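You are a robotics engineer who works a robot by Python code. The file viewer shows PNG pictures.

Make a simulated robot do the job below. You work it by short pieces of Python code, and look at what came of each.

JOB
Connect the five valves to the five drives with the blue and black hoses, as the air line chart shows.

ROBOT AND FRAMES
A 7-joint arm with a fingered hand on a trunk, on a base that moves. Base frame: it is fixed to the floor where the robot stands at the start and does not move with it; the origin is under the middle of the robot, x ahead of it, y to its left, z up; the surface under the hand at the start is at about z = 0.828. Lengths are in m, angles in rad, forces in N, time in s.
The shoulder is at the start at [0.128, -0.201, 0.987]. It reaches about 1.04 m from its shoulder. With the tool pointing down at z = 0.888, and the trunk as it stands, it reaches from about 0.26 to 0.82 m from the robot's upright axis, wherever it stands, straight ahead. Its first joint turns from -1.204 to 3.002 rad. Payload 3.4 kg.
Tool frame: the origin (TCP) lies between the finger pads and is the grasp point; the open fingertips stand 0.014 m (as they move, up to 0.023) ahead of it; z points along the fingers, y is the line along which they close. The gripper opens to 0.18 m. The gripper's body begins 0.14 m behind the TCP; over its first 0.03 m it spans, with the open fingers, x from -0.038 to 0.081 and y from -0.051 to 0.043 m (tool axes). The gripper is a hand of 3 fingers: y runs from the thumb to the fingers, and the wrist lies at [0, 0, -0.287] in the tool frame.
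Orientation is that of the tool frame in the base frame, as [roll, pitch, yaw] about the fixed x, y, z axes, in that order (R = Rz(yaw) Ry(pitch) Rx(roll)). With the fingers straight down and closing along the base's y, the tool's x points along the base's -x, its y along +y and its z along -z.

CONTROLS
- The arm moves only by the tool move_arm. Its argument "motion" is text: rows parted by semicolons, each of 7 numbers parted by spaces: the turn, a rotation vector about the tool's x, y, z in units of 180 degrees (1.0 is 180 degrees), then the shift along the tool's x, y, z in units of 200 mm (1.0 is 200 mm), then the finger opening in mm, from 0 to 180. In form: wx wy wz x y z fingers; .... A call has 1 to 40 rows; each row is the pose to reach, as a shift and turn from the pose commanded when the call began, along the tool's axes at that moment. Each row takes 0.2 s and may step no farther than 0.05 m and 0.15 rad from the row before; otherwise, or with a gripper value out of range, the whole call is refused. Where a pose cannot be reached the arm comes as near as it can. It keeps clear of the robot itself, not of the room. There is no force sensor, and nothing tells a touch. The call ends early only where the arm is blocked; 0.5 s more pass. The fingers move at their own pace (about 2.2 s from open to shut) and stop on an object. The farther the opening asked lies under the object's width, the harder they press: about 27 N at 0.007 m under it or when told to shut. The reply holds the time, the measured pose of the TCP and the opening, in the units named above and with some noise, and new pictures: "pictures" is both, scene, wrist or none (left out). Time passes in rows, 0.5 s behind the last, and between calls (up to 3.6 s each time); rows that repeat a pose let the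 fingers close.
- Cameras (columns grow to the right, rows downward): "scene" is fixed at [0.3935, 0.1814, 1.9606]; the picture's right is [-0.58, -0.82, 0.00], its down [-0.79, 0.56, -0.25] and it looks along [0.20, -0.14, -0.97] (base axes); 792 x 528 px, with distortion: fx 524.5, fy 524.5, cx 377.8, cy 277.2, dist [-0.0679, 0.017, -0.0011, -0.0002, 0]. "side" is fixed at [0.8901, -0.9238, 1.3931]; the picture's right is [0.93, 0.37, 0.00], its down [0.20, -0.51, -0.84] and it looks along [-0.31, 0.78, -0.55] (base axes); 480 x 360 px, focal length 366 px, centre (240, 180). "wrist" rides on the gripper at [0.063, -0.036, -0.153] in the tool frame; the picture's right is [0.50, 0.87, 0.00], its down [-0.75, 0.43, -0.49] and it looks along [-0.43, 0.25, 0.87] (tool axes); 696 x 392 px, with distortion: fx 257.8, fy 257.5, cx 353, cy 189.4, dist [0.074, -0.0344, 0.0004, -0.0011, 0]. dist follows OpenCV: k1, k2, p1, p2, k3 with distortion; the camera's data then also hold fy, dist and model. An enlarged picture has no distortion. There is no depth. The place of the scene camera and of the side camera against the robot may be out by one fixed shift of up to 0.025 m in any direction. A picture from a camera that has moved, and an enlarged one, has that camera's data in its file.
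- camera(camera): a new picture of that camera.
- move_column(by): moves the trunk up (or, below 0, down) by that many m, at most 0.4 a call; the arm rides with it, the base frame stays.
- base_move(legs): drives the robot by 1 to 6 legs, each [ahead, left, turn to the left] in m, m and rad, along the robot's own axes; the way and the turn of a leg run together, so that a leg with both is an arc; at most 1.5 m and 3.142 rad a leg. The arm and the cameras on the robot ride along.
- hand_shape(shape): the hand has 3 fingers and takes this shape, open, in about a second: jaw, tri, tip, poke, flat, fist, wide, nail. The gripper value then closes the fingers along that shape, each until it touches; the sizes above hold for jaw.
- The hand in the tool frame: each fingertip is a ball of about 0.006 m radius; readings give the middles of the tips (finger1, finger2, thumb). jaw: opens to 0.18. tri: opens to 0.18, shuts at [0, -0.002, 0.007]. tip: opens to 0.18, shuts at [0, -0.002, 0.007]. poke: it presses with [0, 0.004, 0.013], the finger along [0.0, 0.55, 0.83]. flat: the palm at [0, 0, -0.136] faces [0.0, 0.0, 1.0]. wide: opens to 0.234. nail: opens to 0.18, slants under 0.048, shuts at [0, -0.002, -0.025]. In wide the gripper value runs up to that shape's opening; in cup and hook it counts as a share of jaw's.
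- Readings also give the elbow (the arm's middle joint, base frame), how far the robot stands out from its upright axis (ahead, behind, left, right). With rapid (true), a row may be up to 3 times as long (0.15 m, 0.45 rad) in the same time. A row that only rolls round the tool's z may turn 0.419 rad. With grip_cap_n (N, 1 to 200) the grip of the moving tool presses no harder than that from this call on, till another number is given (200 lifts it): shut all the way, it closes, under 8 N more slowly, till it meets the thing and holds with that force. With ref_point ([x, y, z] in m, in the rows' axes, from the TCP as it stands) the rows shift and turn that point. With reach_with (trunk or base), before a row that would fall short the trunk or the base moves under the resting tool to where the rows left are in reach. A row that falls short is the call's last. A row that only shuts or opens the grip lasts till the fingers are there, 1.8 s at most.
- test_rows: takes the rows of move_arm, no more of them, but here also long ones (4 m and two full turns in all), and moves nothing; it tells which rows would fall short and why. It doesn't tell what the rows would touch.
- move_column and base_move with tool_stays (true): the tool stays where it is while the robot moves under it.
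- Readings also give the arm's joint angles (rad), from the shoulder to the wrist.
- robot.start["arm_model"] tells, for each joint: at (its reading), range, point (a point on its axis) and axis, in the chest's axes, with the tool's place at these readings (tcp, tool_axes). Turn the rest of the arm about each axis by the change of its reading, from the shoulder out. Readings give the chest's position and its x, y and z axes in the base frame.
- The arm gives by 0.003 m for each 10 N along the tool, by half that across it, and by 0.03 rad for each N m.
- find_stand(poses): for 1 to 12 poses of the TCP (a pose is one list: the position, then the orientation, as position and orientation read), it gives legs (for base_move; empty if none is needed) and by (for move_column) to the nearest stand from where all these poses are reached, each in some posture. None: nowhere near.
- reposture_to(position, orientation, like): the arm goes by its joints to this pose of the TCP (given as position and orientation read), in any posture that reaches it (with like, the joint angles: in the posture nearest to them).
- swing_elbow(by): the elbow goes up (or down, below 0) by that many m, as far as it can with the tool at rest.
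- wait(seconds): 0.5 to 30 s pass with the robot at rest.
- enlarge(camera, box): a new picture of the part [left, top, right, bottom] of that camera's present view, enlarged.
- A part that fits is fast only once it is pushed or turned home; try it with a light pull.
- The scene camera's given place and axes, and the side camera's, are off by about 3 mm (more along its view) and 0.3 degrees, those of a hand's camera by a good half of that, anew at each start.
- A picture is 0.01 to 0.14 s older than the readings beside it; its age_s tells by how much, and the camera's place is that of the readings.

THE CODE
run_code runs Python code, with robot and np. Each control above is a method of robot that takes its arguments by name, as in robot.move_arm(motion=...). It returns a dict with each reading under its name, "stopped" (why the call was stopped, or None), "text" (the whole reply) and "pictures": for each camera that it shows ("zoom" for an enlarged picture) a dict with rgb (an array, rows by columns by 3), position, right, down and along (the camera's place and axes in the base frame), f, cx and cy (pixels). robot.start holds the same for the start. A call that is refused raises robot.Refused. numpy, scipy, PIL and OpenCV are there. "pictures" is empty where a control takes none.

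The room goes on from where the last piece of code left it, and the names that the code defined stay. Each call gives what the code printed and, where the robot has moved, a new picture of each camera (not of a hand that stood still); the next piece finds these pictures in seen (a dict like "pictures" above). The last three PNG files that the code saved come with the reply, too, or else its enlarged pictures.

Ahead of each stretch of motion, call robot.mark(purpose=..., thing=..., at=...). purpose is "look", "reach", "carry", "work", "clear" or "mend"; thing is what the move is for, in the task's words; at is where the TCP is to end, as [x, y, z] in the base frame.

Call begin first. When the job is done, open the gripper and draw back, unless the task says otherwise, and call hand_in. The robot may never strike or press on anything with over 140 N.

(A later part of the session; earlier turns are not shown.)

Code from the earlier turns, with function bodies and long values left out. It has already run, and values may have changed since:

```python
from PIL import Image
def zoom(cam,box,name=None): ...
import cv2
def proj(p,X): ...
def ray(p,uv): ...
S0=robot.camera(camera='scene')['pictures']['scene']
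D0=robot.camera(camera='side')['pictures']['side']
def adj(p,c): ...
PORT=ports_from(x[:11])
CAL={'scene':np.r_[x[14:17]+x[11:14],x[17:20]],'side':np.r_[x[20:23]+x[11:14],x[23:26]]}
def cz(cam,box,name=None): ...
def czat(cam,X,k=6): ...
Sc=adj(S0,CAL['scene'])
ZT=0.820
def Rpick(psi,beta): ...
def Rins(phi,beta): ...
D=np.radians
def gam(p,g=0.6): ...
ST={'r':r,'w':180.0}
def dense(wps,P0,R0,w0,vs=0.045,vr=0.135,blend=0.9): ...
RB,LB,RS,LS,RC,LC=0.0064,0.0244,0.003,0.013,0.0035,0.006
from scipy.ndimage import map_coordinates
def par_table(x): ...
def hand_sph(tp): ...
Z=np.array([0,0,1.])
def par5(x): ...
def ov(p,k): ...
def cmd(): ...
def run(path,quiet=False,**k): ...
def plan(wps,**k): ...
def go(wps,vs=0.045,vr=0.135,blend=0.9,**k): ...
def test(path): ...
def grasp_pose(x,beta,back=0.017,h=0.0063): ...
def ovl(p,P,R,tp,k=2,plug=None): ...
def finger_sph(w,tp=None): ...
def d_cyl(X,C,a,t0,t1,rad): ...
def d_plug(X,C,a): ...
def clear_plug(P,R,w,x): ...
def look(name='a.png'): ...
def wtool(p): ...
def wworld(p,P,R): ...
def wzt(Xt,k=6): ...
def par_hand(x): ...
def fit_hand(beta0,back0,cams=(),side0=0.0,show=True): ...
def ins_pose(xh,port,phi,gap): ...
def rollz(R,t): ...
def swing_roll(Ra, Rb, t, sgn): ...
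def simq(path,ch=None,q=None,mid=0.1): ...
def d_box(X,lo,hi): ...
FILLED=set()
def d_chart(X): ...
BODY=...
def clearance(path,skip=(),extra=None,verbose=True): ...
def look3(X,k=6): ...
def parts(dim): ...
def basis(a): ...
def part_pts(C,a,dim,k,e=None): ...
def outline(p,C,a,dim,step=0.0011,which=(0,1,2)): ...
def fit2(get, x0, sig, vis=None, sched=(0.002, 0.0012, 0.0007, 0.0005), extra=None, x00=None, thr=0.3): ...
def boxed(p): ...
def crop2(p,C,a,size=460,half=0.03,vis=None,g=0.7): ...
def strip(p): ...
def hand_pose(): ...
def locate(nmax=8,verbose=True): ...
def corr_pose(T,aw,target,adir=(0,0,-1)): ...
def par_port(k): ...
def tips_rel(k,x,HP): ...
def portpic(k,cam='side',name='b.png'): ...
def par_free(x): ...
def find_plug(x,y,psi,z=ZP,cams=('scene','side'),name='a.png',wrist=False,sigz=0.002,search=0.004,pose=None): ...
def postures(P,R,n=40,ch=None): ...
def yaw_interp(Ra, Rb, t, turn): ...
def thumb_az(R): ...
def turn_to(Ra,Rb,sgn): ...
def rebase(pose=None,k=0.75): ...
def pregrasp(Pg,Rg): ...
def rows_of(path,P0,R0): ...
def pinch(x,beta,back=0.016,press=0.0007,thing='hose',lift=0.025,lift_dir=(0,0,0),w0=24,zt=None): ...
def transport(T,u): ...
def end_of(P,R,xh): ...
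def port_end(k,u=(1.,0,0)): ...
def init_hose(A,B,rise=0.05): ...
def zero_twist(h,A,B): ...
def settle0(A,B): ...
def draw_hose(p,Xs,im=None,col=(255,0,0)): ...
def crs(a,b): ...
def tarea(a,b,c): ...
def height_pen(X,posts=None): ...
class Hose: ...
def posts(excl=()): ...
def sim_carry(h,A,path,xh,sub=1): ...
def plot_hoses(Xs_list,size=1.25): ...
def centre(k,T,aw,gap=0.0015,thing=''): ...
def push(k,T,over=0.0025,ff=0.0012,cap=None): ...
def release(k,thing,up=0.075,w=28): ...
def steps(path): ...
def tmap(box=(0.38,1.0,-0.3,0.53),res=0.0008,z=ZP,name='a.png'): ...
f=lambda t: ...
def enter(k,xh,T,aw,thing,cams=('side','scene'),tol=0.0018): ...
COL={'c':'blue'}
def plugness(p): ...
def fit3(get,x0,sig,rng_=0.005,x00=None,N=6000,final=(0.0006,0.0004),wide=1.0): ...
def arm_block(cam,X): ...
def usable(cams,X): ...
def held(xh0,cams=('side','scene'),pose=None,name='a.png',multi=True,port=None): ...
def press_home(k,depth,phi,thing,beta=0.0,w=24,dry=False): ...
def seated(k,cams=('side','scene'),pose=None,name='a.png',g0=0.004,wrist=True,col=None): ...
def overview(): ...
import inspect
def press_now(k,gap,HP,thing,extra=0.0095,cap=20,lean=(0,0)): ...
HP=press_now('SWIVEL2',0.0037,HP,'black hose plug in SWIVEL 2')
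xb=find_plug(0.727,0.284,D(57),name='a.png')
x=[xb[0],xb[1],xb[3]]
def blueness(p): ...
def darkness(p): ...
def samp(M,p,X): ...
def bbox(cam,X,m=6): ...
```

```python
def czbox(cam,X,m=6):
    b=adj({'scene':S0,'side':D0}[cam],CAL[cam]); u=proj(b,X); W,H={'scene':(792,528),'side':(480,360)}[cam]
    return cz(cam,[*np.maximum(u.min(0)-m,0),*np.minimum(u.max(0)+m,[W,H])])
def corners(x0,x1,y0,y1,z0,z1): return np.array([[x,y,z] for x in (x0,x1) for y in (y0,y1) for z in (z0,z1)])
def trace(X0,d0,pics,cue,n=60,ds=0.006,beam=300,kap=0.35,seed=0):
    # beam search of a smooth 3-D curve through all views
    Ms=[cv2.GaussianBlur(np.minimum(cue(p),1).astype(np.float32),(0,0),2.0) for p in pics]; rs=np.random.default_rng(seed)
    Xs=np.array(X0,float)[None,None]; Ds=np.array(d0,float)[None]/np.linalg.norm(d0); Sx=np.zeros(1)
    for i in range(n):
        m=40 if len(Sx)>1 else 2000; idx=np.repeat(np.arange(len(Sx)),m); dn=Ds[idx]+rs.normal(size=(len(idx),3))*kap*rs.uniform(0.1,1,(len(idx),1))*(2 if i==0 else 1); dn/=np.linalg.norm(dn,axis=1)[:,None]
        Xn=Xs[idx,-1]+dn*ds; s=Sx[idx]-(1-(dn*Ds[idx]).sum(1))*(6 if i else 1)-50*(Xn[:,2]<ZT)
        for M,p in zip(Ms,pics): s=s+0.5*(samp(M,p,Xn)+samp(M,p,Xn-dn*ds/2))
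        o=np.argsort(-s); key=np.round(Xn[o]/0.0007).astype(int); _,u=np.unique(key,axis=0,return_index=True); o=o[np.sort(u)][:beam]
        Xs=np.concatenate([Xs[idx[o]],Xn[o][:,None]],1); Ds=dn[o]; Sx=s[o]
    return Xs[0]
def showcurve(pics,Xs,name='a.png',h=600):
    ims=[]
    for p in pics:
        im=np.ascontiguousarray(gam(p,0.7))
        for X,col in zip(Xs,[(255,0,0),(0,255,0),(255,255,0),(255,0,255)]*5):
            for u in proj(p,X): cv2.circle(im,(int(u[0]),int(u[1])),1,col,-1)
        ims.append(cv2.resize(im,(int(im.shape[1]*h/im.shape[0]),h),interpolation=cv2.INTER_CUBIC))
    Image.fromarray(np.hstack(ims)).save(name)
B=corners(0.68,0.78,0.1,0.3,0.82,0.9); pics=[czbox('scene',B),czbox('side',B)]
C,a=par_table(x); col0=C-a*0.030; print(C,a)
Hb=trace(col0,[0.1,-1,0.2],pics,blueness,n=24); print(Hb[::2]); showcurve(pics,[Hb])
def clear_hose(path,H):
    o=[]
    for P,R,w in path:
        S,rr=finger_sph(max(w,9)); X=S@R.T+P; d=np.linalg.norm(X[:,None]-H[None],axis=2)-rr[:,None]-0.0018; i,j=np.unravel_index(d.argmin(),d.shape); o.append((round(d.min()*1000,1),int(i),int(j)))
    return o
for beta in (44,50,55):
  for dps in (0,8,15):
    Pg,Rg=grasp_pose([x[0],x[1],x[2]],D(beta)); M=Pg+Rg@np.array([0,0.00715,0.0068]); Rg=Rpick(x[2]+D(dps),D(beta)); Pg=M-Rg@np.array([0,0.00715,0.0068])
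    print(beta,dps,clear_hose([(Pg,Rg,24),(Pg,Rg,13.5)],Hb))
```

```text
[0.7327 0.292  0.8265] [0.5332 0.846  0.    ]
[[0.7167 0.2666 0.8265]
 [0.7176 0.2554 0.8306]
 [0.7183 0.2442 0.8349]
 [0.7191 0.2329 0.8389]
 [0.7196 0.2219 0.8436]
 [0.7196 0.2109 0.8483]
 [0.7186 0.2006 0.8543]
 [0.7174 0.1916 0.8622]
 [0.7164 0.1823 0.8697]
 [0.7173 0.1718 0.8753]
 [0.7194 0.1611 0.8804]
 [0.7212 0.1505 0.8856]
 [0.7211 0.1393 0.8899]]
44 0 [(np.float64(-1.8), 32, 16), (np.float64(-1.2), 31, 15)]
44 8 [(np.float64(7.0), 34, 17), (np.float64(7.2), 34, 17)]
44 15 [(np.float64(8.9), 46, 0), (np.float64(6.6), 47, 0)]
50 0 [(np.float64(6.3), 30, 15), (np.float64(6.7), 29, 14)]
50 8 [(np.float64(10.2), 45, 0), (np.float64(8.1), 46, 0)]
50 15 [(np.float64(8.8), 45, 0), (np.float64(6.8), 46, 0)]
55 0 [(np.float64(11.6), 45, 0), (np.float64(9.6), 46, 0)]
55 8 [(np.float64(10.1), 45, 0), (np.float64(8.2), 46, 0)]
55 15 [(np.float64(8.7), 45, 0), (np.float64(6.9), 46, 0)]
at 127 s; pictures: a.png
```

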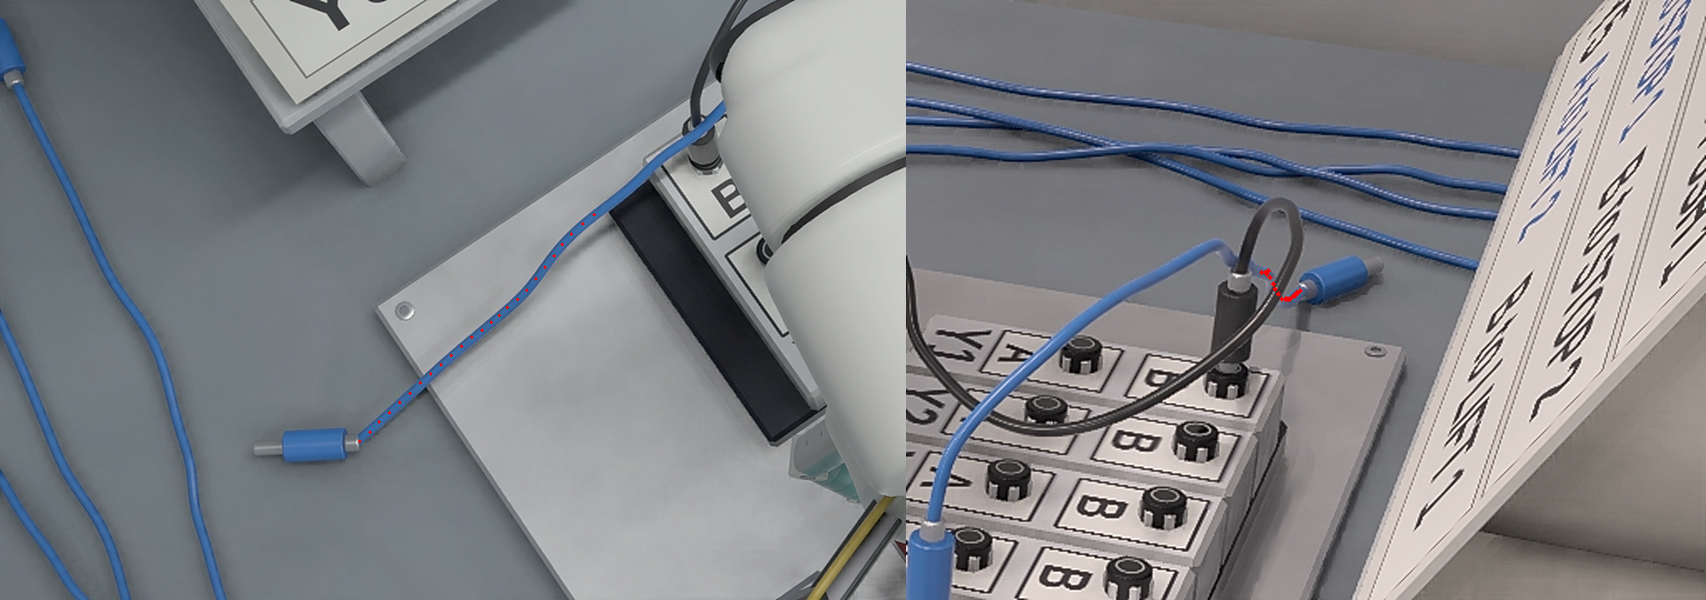

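```python
def rel_rows(w=28):
    Pc,Rc=cmd(); P,R=hand_pose(); B=np.r_[Pc[:2],max(P[2],Pc[2])]; return [(B-Z*0.0015,Rc,w)],B,Rc
xg=[x[0],x[1],x[2]+D(3)]; beta=D(50)
Pg,Rg=grasp_pose(xg,beta); Pp=pregrasp(Pg,Rg)
p0,B,Rc=rel_rows()
turn=turn_to(Rc,Rg,-1); print(np.degrees(turn))
p1=dense([(B+Z*0.03,Rc,28,0.6),(B+np.array([0,0.01,0.085]),Rc,28)],B,Rc,28,blend=0.3)
wps=[(B+Z*0.03,Rc,28,0.6),(B+np.array([-0.004,0.012,0.085]),Rc,28),(np.array([0.59,0.19,1.0]),yaw_interp(Rc,Rg,0.4,turn),28),(np.array([0.69,0.275,0.94]),yaw_interp(Rc,Rg,0.9,turn),24),(Pp+np.array([0,0.004,0.04]),Rg,24),(Pp,Rg,24,0.5)]
path=p0+dense(wps,B,Rc,28,blend=0.6)
clearance(path[2:],skip=('SWIVEL2',)); print(clear_hose(path[-9:],Hb)); t=test(path); print(simq(path)[[0,len(path)//2,-1]]); print(steps(path).max(0))
if 'every row' in t:
    robot.mark(purpose='clear',thing='black hose plug in SWIVEL 2',at=list(map(float,B+Z*0.085)))
    robot.mark(purpose='reach',thing='blue hose, free plug',at=list(map(float,Pg)))
    r=run(path,grip_cap_n=5)
    xs,im=seated('SWIVEL2',g0=0.001,col='black',wrist=False,name='b.png'); COL['c']='blue'
    xw=find_plug(xb[0],xb[1],xb[3],cams=(),wrist=True,sigz=1e-4,search=0)
```

```text
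-109.18517057780377
clear mm: [('table', np.float64(18.9), 19), ('board', np.float64(19.4), 19), ('stand', np.float64(52.1), 19), ('SWIVEL1', np.float64(55.0), 0), ('chart', np.float64(58.7), 19)]
[(np.float64(109.5), 13, 19), (np.float64(100.3), 13, 18), (np.float64(92.6), 13, 17), (np.float64(86.3), 13, 17), (np.float64(75.5), 13, 16), (np.float64(56.2), 14, 15), (np.float64(37.1), 18, 15), (np.float64(19.6), 0, 3), (np.float64(12.0), 1, 3)]
22 rows: every row is in reach

[[ 1.5897  0.7761 -1.7157  2.1829 -1.6729  1.4493 -1.5497  0.      0.5249 -0.2682  1.2242]
 [ 1.6618  0.655  -1.6246  1.8681 -1.2999  1.2643 -0.8155  0.      0.5524 -0.2302  1.25  ]
 [ 1.3289  0.6603 -1.611   1.8465 -1.9874  0.7425  0.2238  0.      0.5388 -0.2319  1.1439]]
[0.0341 0.135  0.076 ]
t 131.7 pos [0.7179, 0.2677, 0.8551] ori [-2.442, -0.003, -0.512] w 0.0238 stopped None
 tips [[0.0165, 0.0086, 0.0069], [-0.0159, 0.0085, 0.0065], [-0.0002, -0.0187, 0.008]] 
 q [1.335, 0.656, -1.63, 1.864, -2.025, 0.742, 0.269] elbow [0.5441, -0.2269, 1.151] chest [0.2138, 0.1748, 1.2393]
 err mm [-0.9 -0.7 -0.8] cam [-1.4 -0.6  0.1] rad [-0.0002 -0.0033 -0.002 ]
SWIVEL2 gap mm -0.4 tilt [-0.012 -0.005] off [-0.1 -0. ] ['side', 'scene'] [(54, 40), (28, 22)]
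plug [0.7263 0.2813 0.8266] psi 57.8 pitch -0.0 [(76, 56)]
at 132 s; pictures: scene, wrist, side, b.png, a.png
```

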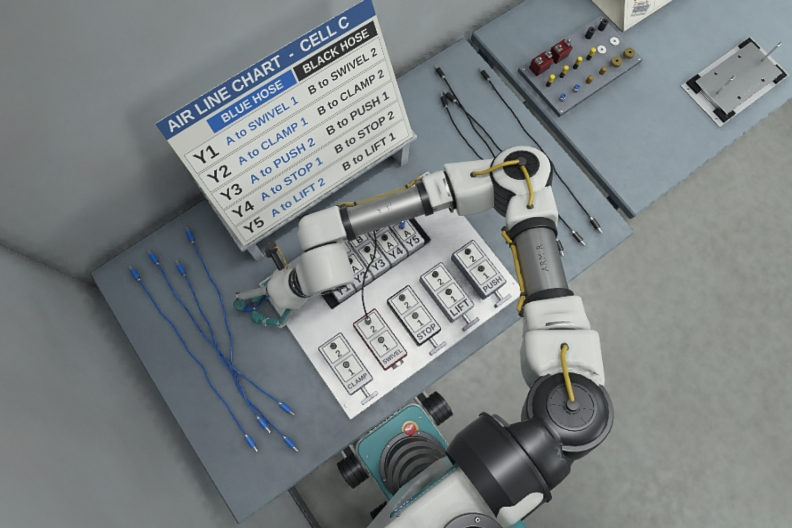

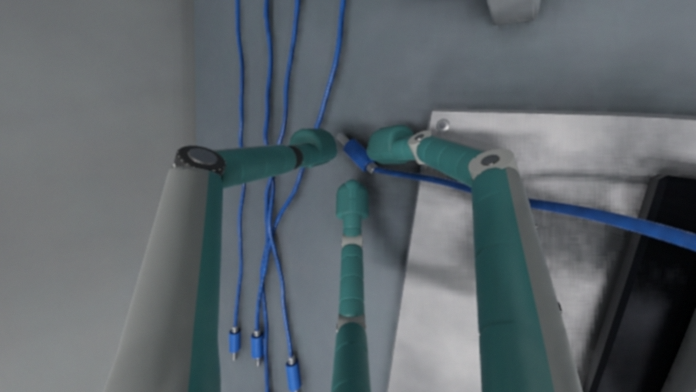

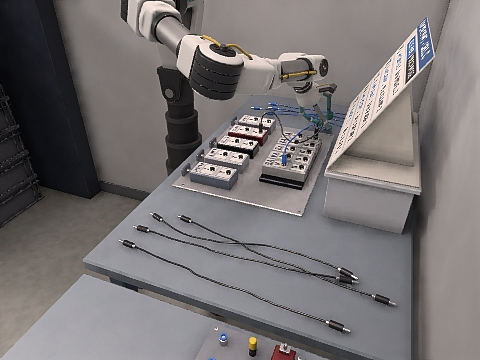

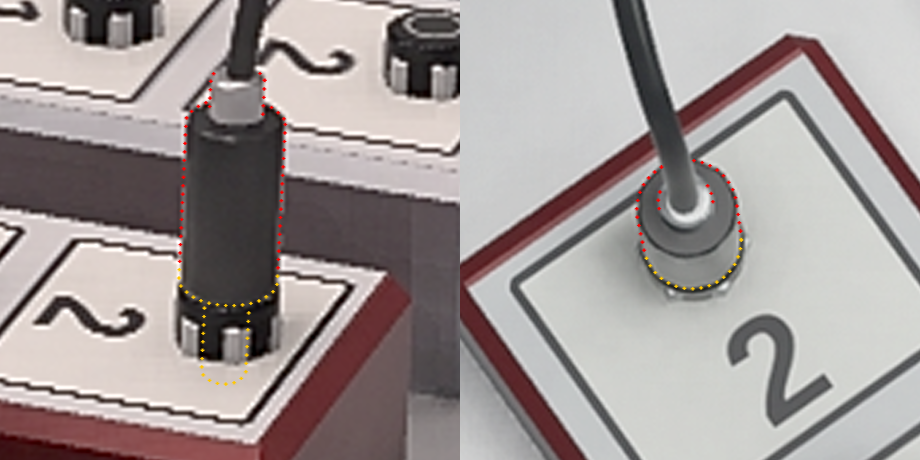

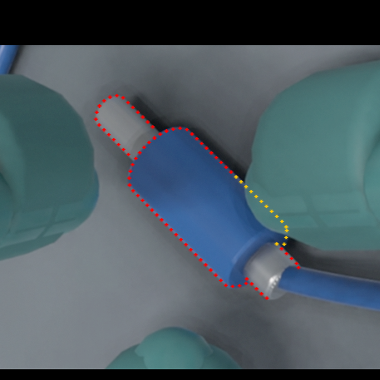

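```python
rebase()
xa=[xw[0]*0.7+xb[0]*0.3,xw[1]*0.7+xb[1]*0.3,xb[3]+D(2)]
ok=pinch(xa,D(50),thing='blue hose, free plug',lift_dir=(0,-0.006,0))
xh,T,aw,HP=held([0,.005,.007,D(43),0,.015],pose=hand_pose())
```

```text
t 133.4 pos [0.7252, 0.2785, 0.8358] ori [-2.443, 0.001, -0.525] w 0.0126 stopped None
 tips [[0.0109, 0.0052, 0.0071], [-0.0113, 0.0044, 0.0072], [-0.0001, -0.0132, 0.0071]] 
 q [1.304, 0.614, -1.628, 1.815, -2.063, 0.73, 0.288] elbow [0.5489, -0.2177, 1.1387] chest [0.2133, 0.1747, 1.2393]
 err mm [ 0.3 -0.5  0.4] cam [-1.3  0.9  0.8] rad [0.0009 0.0006 0.0025]
span 0.022199999999999998
t 134.8 pos [0.7247, 0.2738, 0.8611] ori [-2.444, -0.001, -0.528] w 0.0108 stopped None
 tips [[0.0107, 0.0036, 0.0067], [-0.0099, 0.0033, 0.0064], [0.0007, -0.0068, 0.0044]] 
 q [1.356, 0.635, -1.63, 1.852, -2.019, 0.752, 0.293] elbow [0.5487, -0.2225, 1.1534] chest [0.2142, 0.1744, 1.238]
 err mm [-0.2  0.8 -0. ] cam [0.8 1.5 0.6] rad [-0.001  -0.0006 -0.0005]
in hand M [1.5 6.  7.2] beta 44.2 side 3.9 back 15.3 shift [-0.9 -0.2  1.1] ['side', 'scene'] [(32, 28), (33, 25), (20, 18)] 
 tip [0.7422 0.2972 0.8488] axis [ 0.5583  0.8235 -0.1008]
at 135 s; pictures: scene, wrist, side, a.png
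```

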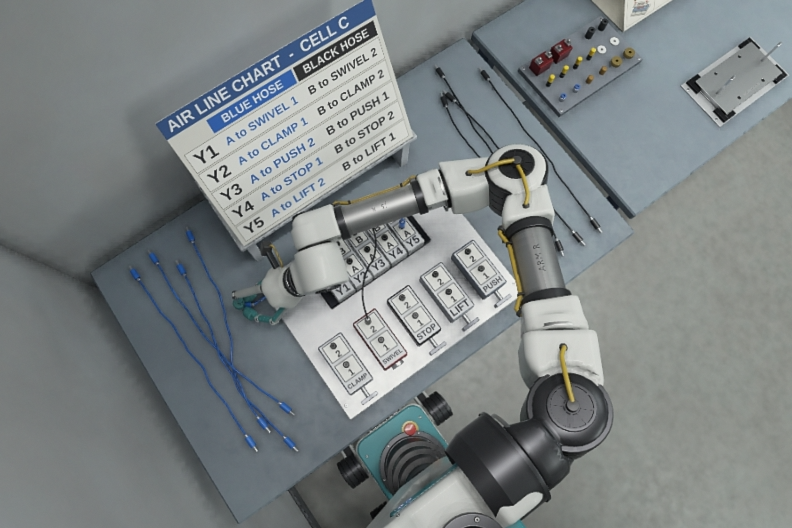

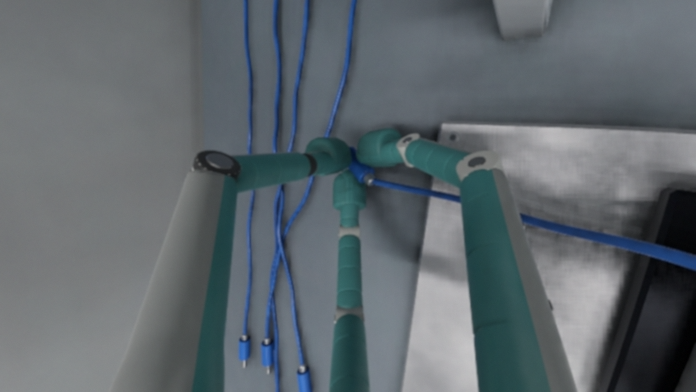

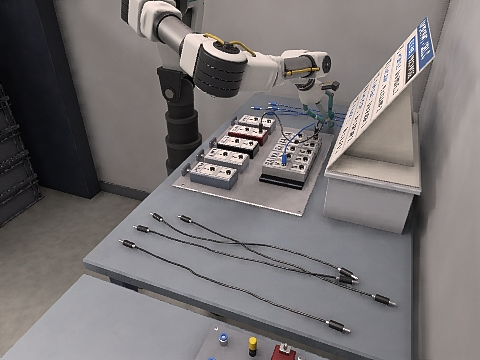

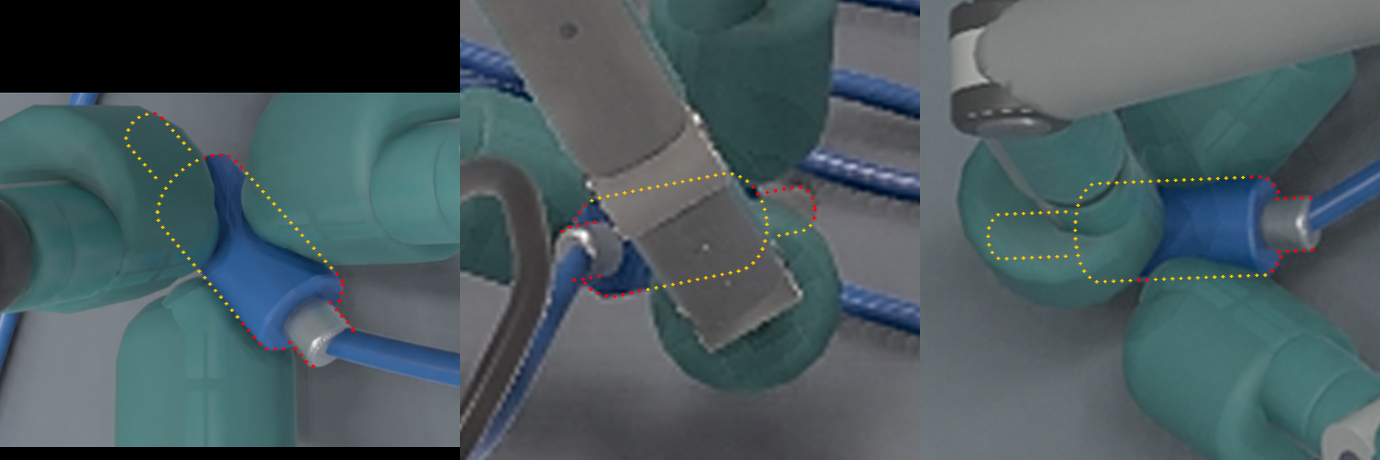

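```python
k='LIFT2'
for phi in (100,120,140):
    Pi,Ri=ins_pose(xh,PORT[k],D(phi),0.008); print(phi,Pi); clearance([(Pi,Ri,9)],skip=(k,))
phi=D(125); Pi,Ri=ins_pose(xh,PORT[k],phi,0.008); Pc,Rc=cmd(); turn=turn_to(Rc,Ri,1); print(np.degrees(turn))
yi=lambda t:yaw_interp(Rc,Ri,t,turn)
wps=[(np.array([0.70,0.26,0.96]),yi(0.1),9),(np.array([0.63,0.16,1.10]),yi(0.45),9),(np.array([0.555,-0.03,1.15]),yi(0.85),9),(np.array([0.535,-0.115,1.08]),Ri,9),(Pi+np.array([0,-0.004,0.06]),Ri,9,0.8),(Pi,Ri,9,0.45)]
path=plan(wps,blend=0.8); clearance(path,skip=(k,)); t=test(path); S=simq(path); print(S[::3]); print(steps(path).max(0))
print([round(float(np.linalg.norm(p[0]-(PORT['Y5A']+Z*0.03))),3) for p in path])
```

```text
100 [ 0.5429 -0.0819  0.9078]
clear mm: [('LIFT', np.float64(27.6), 0), ('STOP2', np.float64(34.8), 0), ('STOP', np.float64(36.0), 0), ('LIFT1', np.float64(39.9), 0), ('STOP1', np.float64(45.7), 0)]
120 [ 0.5399 -0.0833  0.9078]
clear mm: [('LIFT', np.float64(27.6), 0), ('LIFT1', np.float64(36.5), 0), ('STOP1', np.float64(37.1), 0), ('STOP', np.float64(37.4), 0), ('STOP2', np.float64(45.3), 0)]
140 [ 0.5376 -0.0857  0.9078]
clear mm: [('LIFT', np.float64(27.6), 0), ('LIFT1', np.float64(31.8), 0), ('STOP', np.float64(41.1), 0), ('STOP1', np.float64(43.9), 0), ('STOP2', np.float64(61.5), 0)]
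61.4762880318935
clear mm: [('LIFT', np.float64(27.6), 22), ('LIFT1', np.float64(35.5), 22), ('STOP1', np.float64(37.4), 22), ('STOP', np.float64(38.1), 22), ('table', np.float64(45.1), 0)]
23 rows: every row is in reach

[[ 1.3905  0.6454 -1.6199  1.8554 -1.9353  0.7896  0.2335  0.      0.549  -0.2274  1.1647]
 [ 1.6163  0.6356 -1.5583  1.8692 -1.5683  1.1347  0.0067  0.      0.559  -0.2241  1.2399]
 [ 1.8618  0.5804 -1.5843  1.8073 -1.2967  1.5137 -0.2296  0.      0.5589 -0.2056  1.3215]
 [ 2.1501  0.5868 -1.7758  1.8964 -1.1861  1.7078 -0.4499  0.      0.5231 -0.2084  1.4054]
 [ 2.3681  0.6488 -1.9241  2.1299 -1.2473  1.8346 -0.6285  0.      0.4734 -0.2301  1.4525]
 [ 2.3541  0.7077 -2.0951  2.4562 -1.5425  1.836  -0.5728  0.      0.4693 -0.2507  1.4357]
 [ 2.1234  0.5038 -2.2449  2.4529 -1.7486  1.7318 -0.3046  0.      0.5439 -0.1852  1.3913]
 [ 1.9637  0.4162 -2.3101  2.3927 -1.8691  1.7064 -0.195   0.      0.5766 -0.1552  1.3423]]
[0.0416 0.1348 0.1108]
[0.369, 0.362, 0.355, 0.344, 0.333, 0.325, 0.32, 0.314, 0.301, 0.288, 0.279, 0.274, 0.27, 0.257, 0.236, 0.216, 0.192, 0.169, 0.151, 0.141, 0.136, 0.135, 0.135]
at 135 s; pictures: scene, wrist, side
```

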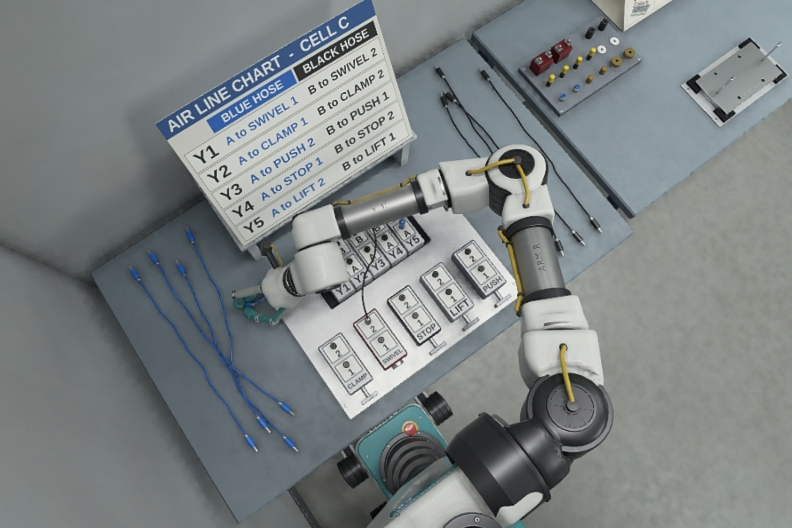

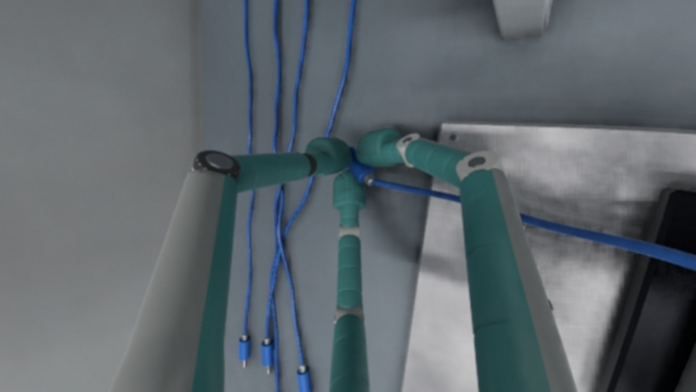

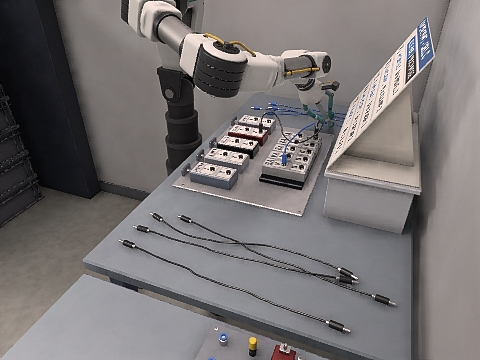

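```python
robot.mark(purpose='carry',thing='blue hose plug to LIFT 2',at=list(map(float,Pi)))
r=run(path)
xh,T,aw,HP=held(xh); print((T-PORT[k])*1000)
pS=cz('side',[170,60,340,200]); Image.fromarray(gam(pS,0.7)).resize((960,790),Image.BICUBIC).save('b.png')
```

```text
t 139.8 pos [0.5385, -0.0833, 0.9081] ori [2.37, 0.072, 0.545] w 0.0065 stopped None
 tips [[0.0105, 0.0037, 0.0085], [-0.0097, 0.0046, 0.0072], [0.0005, -0.0083, 0.0065]] 
 q [1.913, 0.405, -2.304, 2.375, -1.89, 1.726, -0.176] elbow [0.5832, -0.1505, 1.3305] chest [0.211, 0.1744, 1.2431]
 err mm [-0.8  0.5  0.3] cam [ 1.1 -0.5 -1.2] rad [-0.0022  0.0042 -0.0005]
rings [('STOP2', [0.1, -0.1]), ('STOP1', [0.5, -0.1])] 
 corr [-0.2  0.4  0.5] [0.0003 0.0002 0.0002] res 0.2
in hand M [1.5 6.4 8.5] beta 42.8 side 2.4 back 15.9 shift [-0.1  0.1  0.2] ['side'] [(33, 24), (70, 54)] 
 tip [ 0.5452 -0.0929  0.8773] axis [-0.0133 -0.036  -0.9993]
[-0.1277 -1.8497  6.8986]
at 140 s; pictures: scene, wrist, side, a.png, b.png
```

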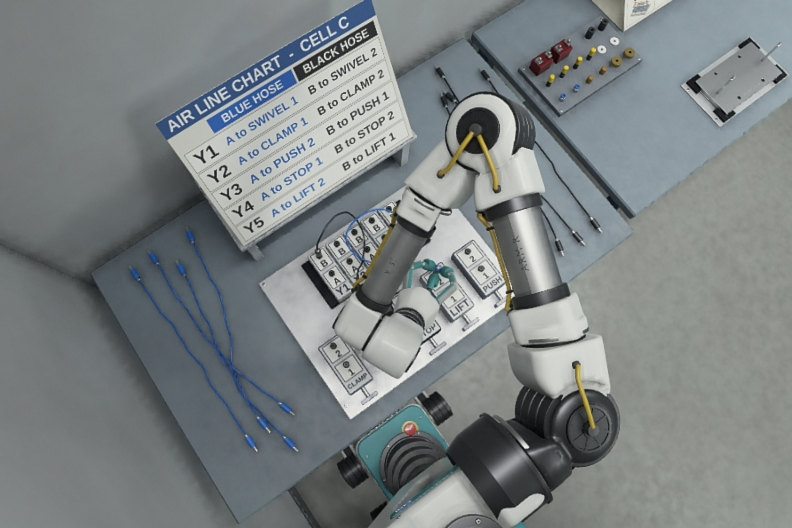

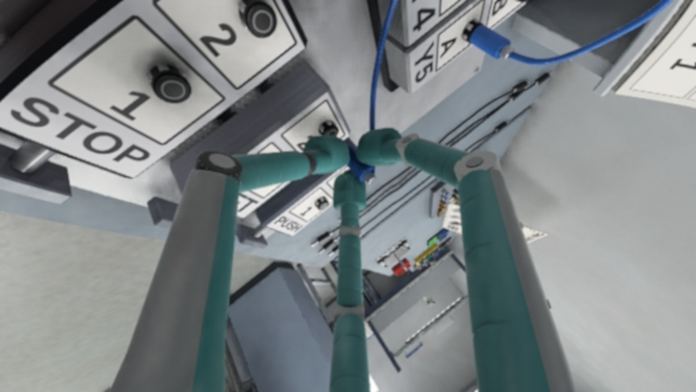

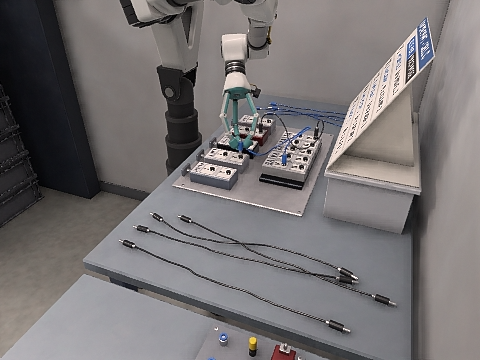

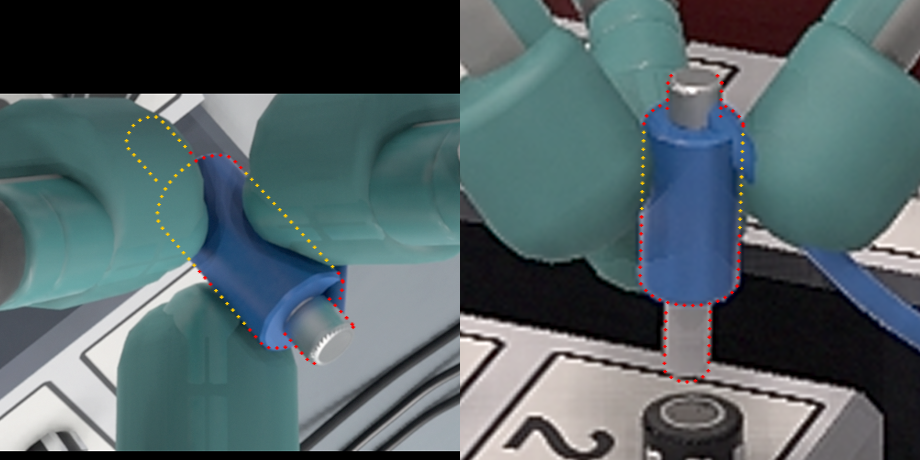

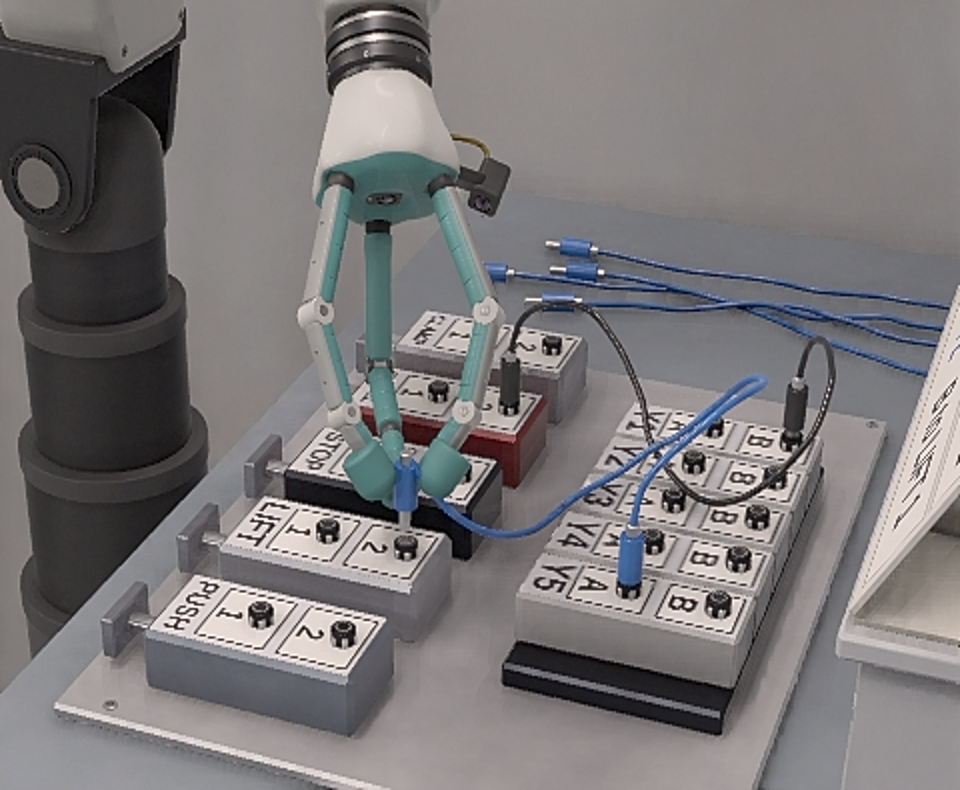

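```python
def enter(k,xh,T,aw,thing,cams=('side','scene'),tol=0.0018):
    centre(k,T,aw,thing=thing)
    xh,T,aw,HP=held(xh,cams=cams,multi=False,name='a.png'); e=T-PORT[k]; print('at mouth',e*1000); ST['free_off']=(HP[0]-cmd()[0],HP[1]@cmd()[1].T)
    if np.hypot(*e[:2])>tol or np.hypot(*aw[:2])>0.05: print('not centred'); return False,xh,T,aw
    push(k,T,over=0.0015)
    xh,T,aw,HP=held(xh,cams=cams,multi=False,name='b.png',port=k); e=T-PORT[k]; print('after push',e*1000,'off',(HP[0]-cmd()[0])*1000)
    return (e[2]<-0.0045 and np.hypot(*e[:2])<0.0015),xh,T,aw
ok,xh,T,aw=enter(k,xh,T,aw,'blue hose plug into LIFT 2'); print(ok)
```

```text
t 140.7 pos [0.5378, -0.0827, 0.9039] ori [2.388, 0.041, 0.544] w 0.0066 stopped None
 tips [[0.0105, 0.0037, 0.0085], [-0.0097, 0.0046, 0.0072], [0.0005, -0.0083, 0.0065]] 
 q [1.908, 0.419, -2.307, 2.395, -1.922, 1.716, -0.15] elbow [0.582, -0.152, 1.3279] chest [0.2109, 0.1745, 1.2431]
 err mm [-1.2  0.4  1.3] cam [ 1.5  1.7 -1.2] rad [-0.0067  0.0004 -0.0025]
rings [('STOP2', [0.9, 0.3]), ('STOP1', [1.1, 0.4])] 
 corr [-0.9 -0.1  0.3] [0.0001 0.0004 0.0007] res 0.2
in hand M [1.2 7.  8.6] beta 45.4 side 3.5 back 16.3 shift [-0.1  0.   0.3] ['side'] [(33, 26), (68, 40)] 
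 tip [ 0.5446 -0.0901  0.8725] axis [-0.0034  0.0443 -0.999 ]
at mouth [-0.7749  0.9964  2.0471]
t 143.4 pos [0.5398, -0.0831, 0.8923] ori [2.388, 0.041, 0.544] w 0.01 stopped None
 tips [[0.0114, 0.0061, 0.0081], [-0.0114, 0.0059, 0.0079], [-0.0005, -0.0116, 0.0069]] 
 q [1.88, 0.41, -2.321, 2.377, -1.948, 1.71, -0.141] elbow [0.585, -0.1545, 1.3224] chest [0.2107, 0.1746, 1.2432]
 err mm [ 0.7 -0.   2.2] cam [ 0.8  1.2 -0.3] rad [-0.0067  0.0004 -0.0025]
rings [('STOP2', [0.8, -0.2]), ('STOP1', [0.7, -0.1]), ('LIFT1', [0.5, 0.1])] 
 corr [-0.6  0.2  0. ] [-0.0006  0.0002  0.0014] res 0.5
in hand M [0.8 9.9 8.4] beta 48.6 side 2.6 back 12.8 shift [-0.   0.1  0. ] ['side'] [(56, 46), (61, 43)] 
 tip [ 0.5454 -0.0911  0.8664] axis [-0.0444  0.0826 -0.9956]
after push [ 0.0363 -0.0448 -3.9953] off [-0.0416  0.4958  1.4674]
False
at 143 s; pictures: scene, wrist, side, a.png, b.png
```

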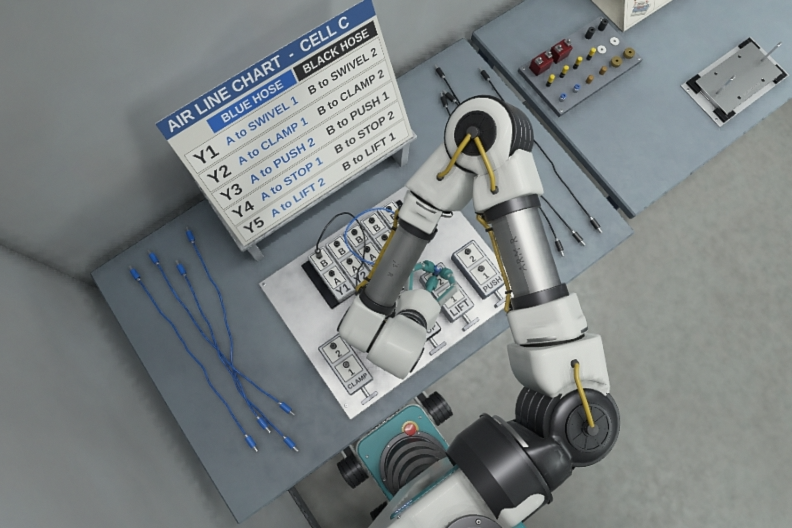

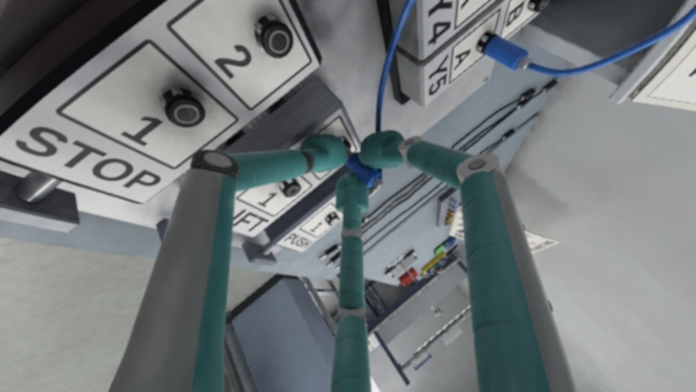

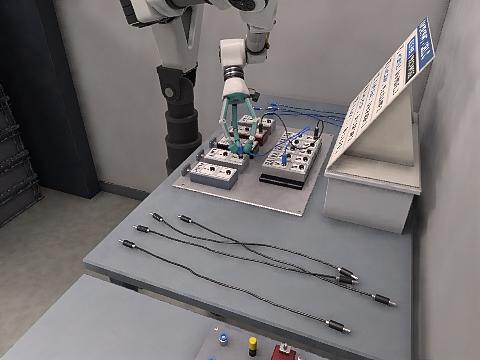

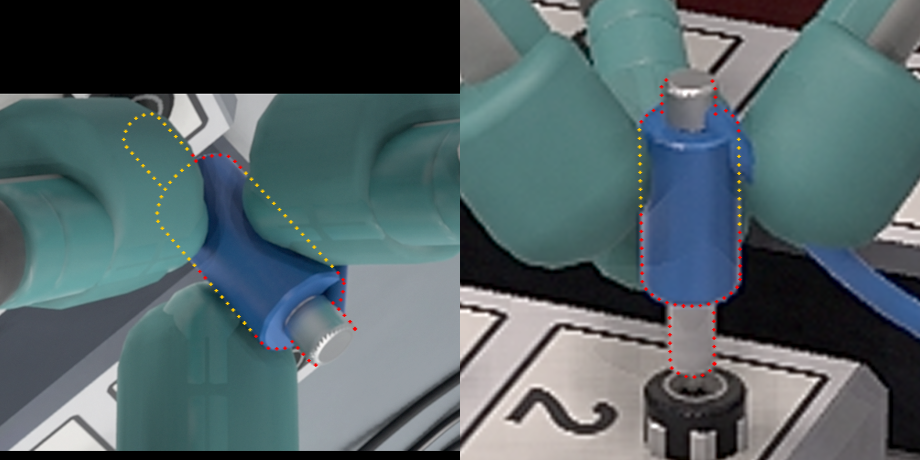

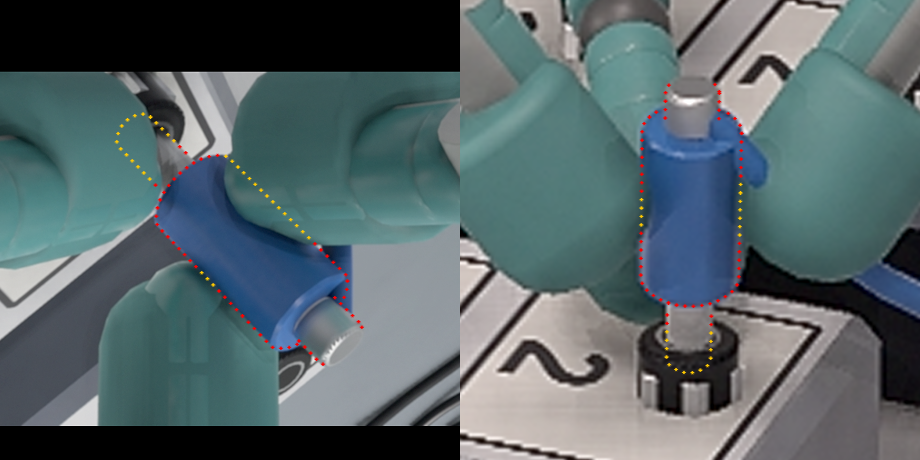

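```python
Pc,Rc=cmd(); d=np.r_[aw[:2],0]*0.026; print(d*1000)
r=run([(Pc+d*0.7+Z*0.0003,Rc,9),(Pc+d-Z*0.001,Rc,9),(Pc+d*1.2-Z*0.003,Rc,9)])
xh,T,aw,HP=held(xh,multi=False,name='b.png',port=k); e=T-PORT[k]; print('after push',e*1000,'off',(HP[0]-cmd()[0])*1000)
```

```text
[-1.1552  2.1472  0.    ]
t 144.6 pos [0.5383, -0.0796, 0.8878] ori [2.386, 0.041, 0.544] w 0.0099 stopped None
 tips [[0.0112, 0.0051, 0.0081], [-0.0096, 0.0051, 0.0069], [-0.0005, -0.0116, 0.0069]] 
 q [1.868, 0.398, -2.318, 2.372, -1.95, 1.714, -0.129] elbow [0.5881, -0.152, 1.3137] chest [0.2106, 0.1747, 1.2432]
 err mm [0.6 0.9 0.7] cam [1.5 1.8 0.1] rad [-0.0085 -0.0007 -0.0025]
rings [('STOP2', [1.0, 0.3]), ('STOP1', [1.2, 0.4]), ('LIFT1', [1.0, 1.0]), ('PUSH2', [0.5, 1.3])] 
 corr [-0.9 -0.   0.5] [-0.0004  0.0002  0.0022] res 0.2
in hand M [1.  9.9 8.1] beta 42.2 side 1.7 back 9.8 shift [-0.1 -0.   0.3] ['side'] [(52, 44), (59, 38)] 
 tip [ 0.5452 -0.0906  0.8665] axis [ 0.0006 -0.0228 -0.9997]
after push [-0.1492  0.5135 -3.9493] off [-0.0049  0.9873  1.5002]
at 145 s; pictures: scene, wrist, side, b.png
```

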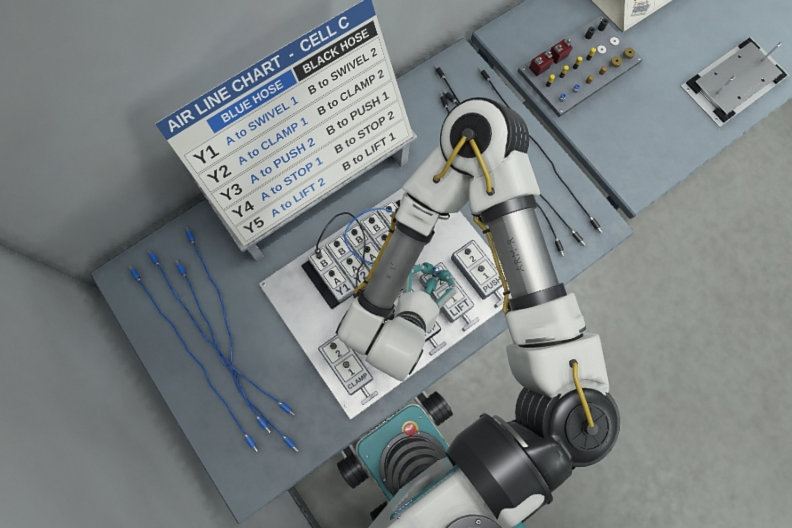

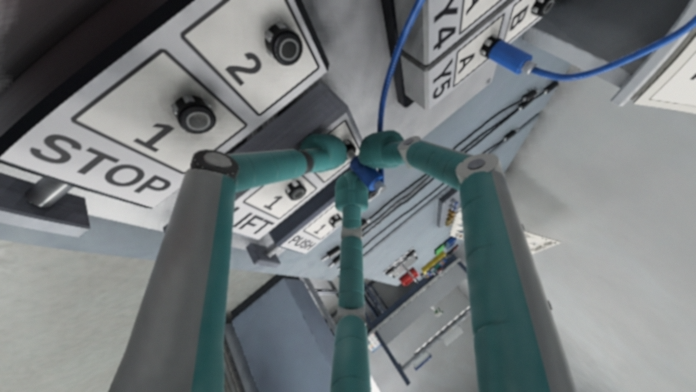

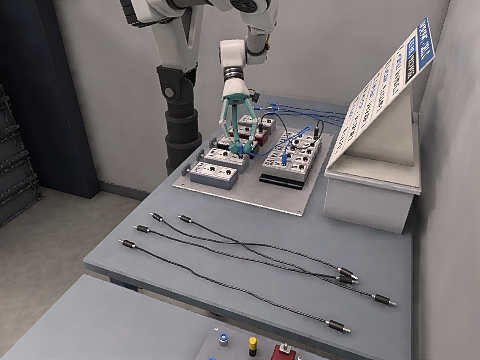

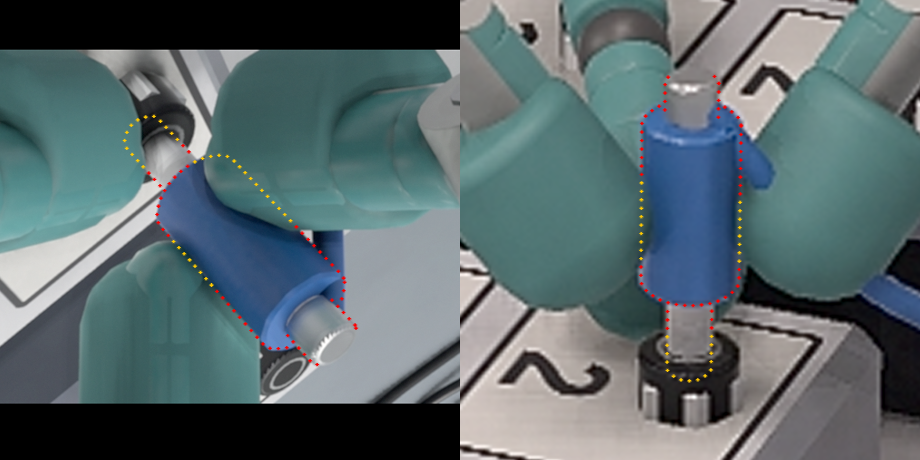

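```python
P,R=HP
B=corners(0.53,0.72,-0.12,0.08,0.85,0.98)
pw=wworld(zoom('wrist',[300,0,520,220]),P,R); pics=[czbox('side',B),pw]
top=T-aw*0.043; print(top)
Hb=trace(top,[0.6,0.2,-0.7],pics,blueness,n=16); print(Hb[::2]); print(np.degrees(np.arctan2(*(Hb[1:]-top)[:,[1,0]].T))); showcurve(pics,[Hb])
```

```text
[ 0.5452 -0.0896  0.9095]
[[ 0.5452 -0.0896  0.9095]
 [ 0.5466 -0.0878  0.8977]
 [ 0.5447 -0.0858  0.886 ]
 [ 0.542  -0.0811  0.8754]
 [ 0.5384 -0.0717  0.8693]
 [ 0.534  -0.0608  0.8674]
 [ 0.5287 -0.05    0.8667]
 [ 0.523  -0.0396  0.865 ]
 [ 0.5171 -0.0294  0.8628]]
[ 33.5943  51.2991  77.3313  97.7333 107.8617 110.3293 112.4239 110.8576 110.577  111.1306 111.8983 112.5748 113.1219 113.9558 114.5529 115.0006]
at 145 s; pictures: a.png
```

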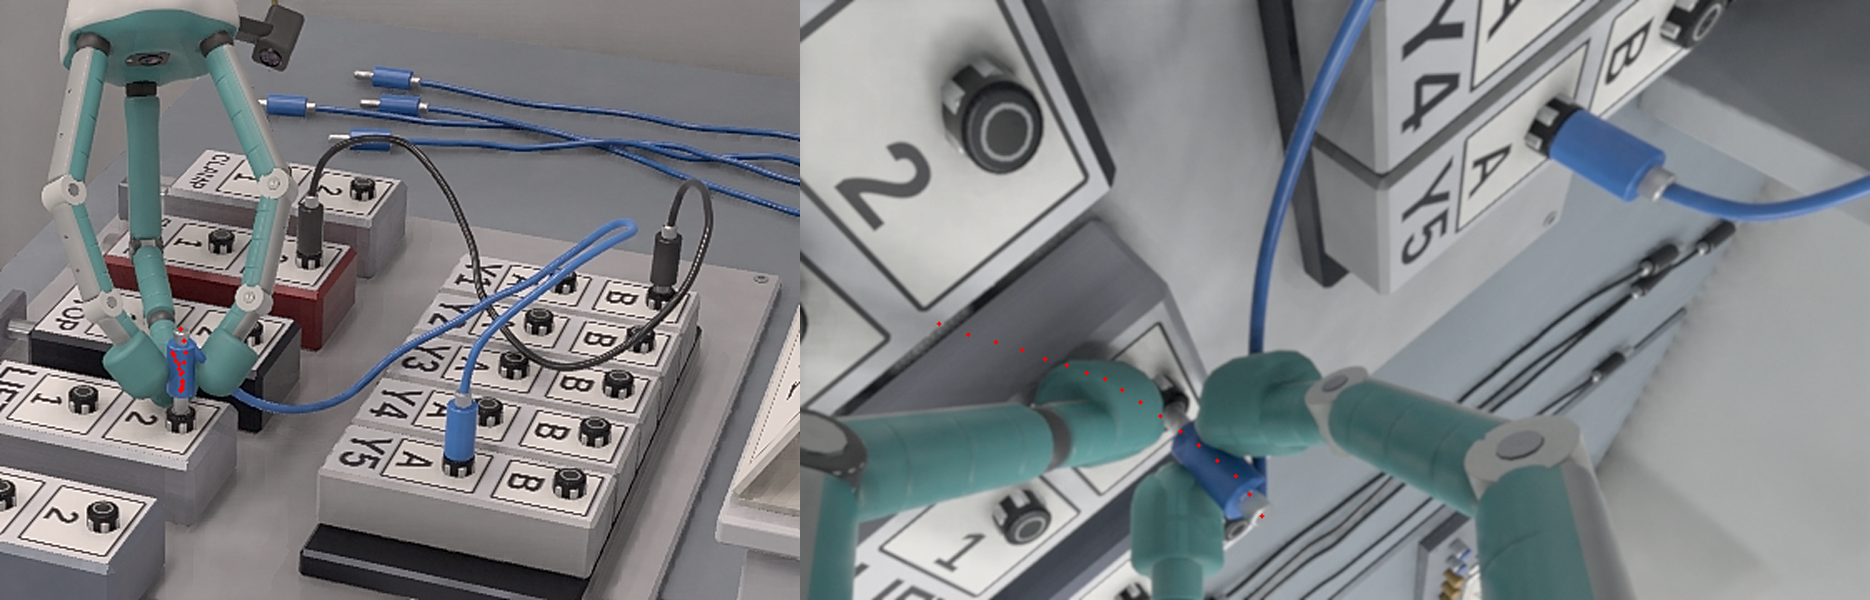

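```python
def along_ray(p1,uv,p2,cue,h=600,zr=(0.83,1.1)):
    s=p1['rgb'].shape[0]/h; d=ray(p1,np.array(uv)*s); d=np.array(d).ravel()[-3:]; t=np.linspace(0.05,1.4,5000); X=p1['position']+t[:,None]*d/np.linalg.norm(d); m=(X[:,2]>zr[0])&(X[:,2]<zr[1])&((X-p2['position'])@p2['along']>0.03); X=X[m]
    v=samp(cv2.GaussianBlur(cue(p2),(0,0),2),p2,X); pk=[i for i in range(1,len(v)-1) if v[i]>0.5 and v[i]==v[max(0,i-25):i+25].max()]
    return [(np.round(X[i],4).tolist(),round(float(v[i]),2)) for i in pk]
for uv in [(200,352),(240,397),(280,410),(330,402),(380,362)]:
    print(uv,along_ray(pics[0],uv,pics[1],blueness))
```

```text
(200, 352) [([0.5531, -0.0874, 0.8991], 0.73)]
(240, 397) []
(280, 410) [([0.5845, -0.0692, 0.867], 0.76)]
(330, 402) [([0.6011, -0.0482, 0.8636], 0.8)]
(380, 362) []
at 145 s; pictures: none, as the robot has not moved
```

```python
def regrip_path(k,T,aw,HP,xh,phi,ws=(18,19,20,21,22,23,24),need=0.0022,H=None,sgn=0):
    P,R=HP; Rn=Rins(phi,0); depth=PORT[k][2]-T[2]; a=np.array([0,0,-1.]); Cw=PORT[k]+Z*(LS-depth)
    m0=np.array(xh[:3]); W0=P+R@m0; m1=np.array([0,0,0.0068]); W1=Cw+Z*0.018; turn=turn_to(R,Rn,sgn)
    ang=np.hypot(abs(turn),np.arccos(-R[2,2])); n=max(3,int(np.ceil(ang/0.14)))
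    for w in ws:
        path=[]
        for i in range(0,n+1):
            t=i/n; Rt=yaw_interp(R,Rn,t,turn); m=m0+(m1-m0)*t; Wt=W0+(W1-W0)*min(1,t*1.3); path.append((Wt-Rt@m,Rt,w))
        cl=[]
        for Pp,Rp,_ in path:
            S,rr=finger_sph(w); cl.append((d_plug(S@Rp.T+Pp,Cw,a)-rr).min())
        if min(cl)>need: break
    print('w',w,'plug clear',np.round(np.array(cl)*1000,1))
    if H is not None: print('hose',[c[0] for c in clear_hose(path,H)])
    return path
H=np.array([[0.5452,-0.0896,0.9095],[0.5531,-0.0874,0.8991],[0.5845,-0.0692,0.867],[0.6011,-0.0482,0.8636]]); H=np.vstack([np.linspace(H[i],H[i+1],10) for i in range(3)])
path=regrip_path(k,T,aw,HP,xh,D(195),H=H)
old=ST['cmd']; ST['cmd']=(HP[0]-Z*0.001,HP[1]); clearance(path,skip=(k,)); t=test(path); print(simq(path)[[0,-1]]); print(steps(path).max(0))
```

```text
w 23 plug clear [2.5 2.5 2.6 2.6 2.7 2.9 3.1 3.4 3.7 4.1 4.6 5.1]
hose [np.float64(-3.1), np.float64(-2.5), np.float64(-2.0), np.float64(-1.3), np.float64(-1.0), np.float64(-0.4), np.float64(0.4), np.float64(1.3), np.float64(2.3), np.float64(3.3), np.float64(4.3), np.float64(5.4)]
clear mm: [('LIFT', np.float64(3.6), 0), ('STOP1', np.float64(15.8), 0), ('STOP', np.float64(15.9), 0), ('LIFT1', np.float64(20.4), 4), ('STOP2', np.float64(36.1), 0)]
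12 rows: would fall short: row 4, 5, 6, 7, 8, 9, 10 (row 4: joint 3, 4 at its end (1 is at the shoulder); short by 0.005 m and 0.14 rad; another posture of the arm reaches the last pose; with reach_with the robot looks for a place from which the rows are in reach)

[[ 1.8718  0.4082 -2.3235  2.3618 -1.9547  1.702  -0.1528  0.      0.5819 -0.1523  1.3165]
 [ 1.5977  1.3248 -1.7139  2.2108 -1.6619  1.4509 -2.5089  0.      0.3517 -0.3873  1.2369]]
[0.0029 0.1344 0.1031]
at 145 s; pictures: scene, wrist, side
```

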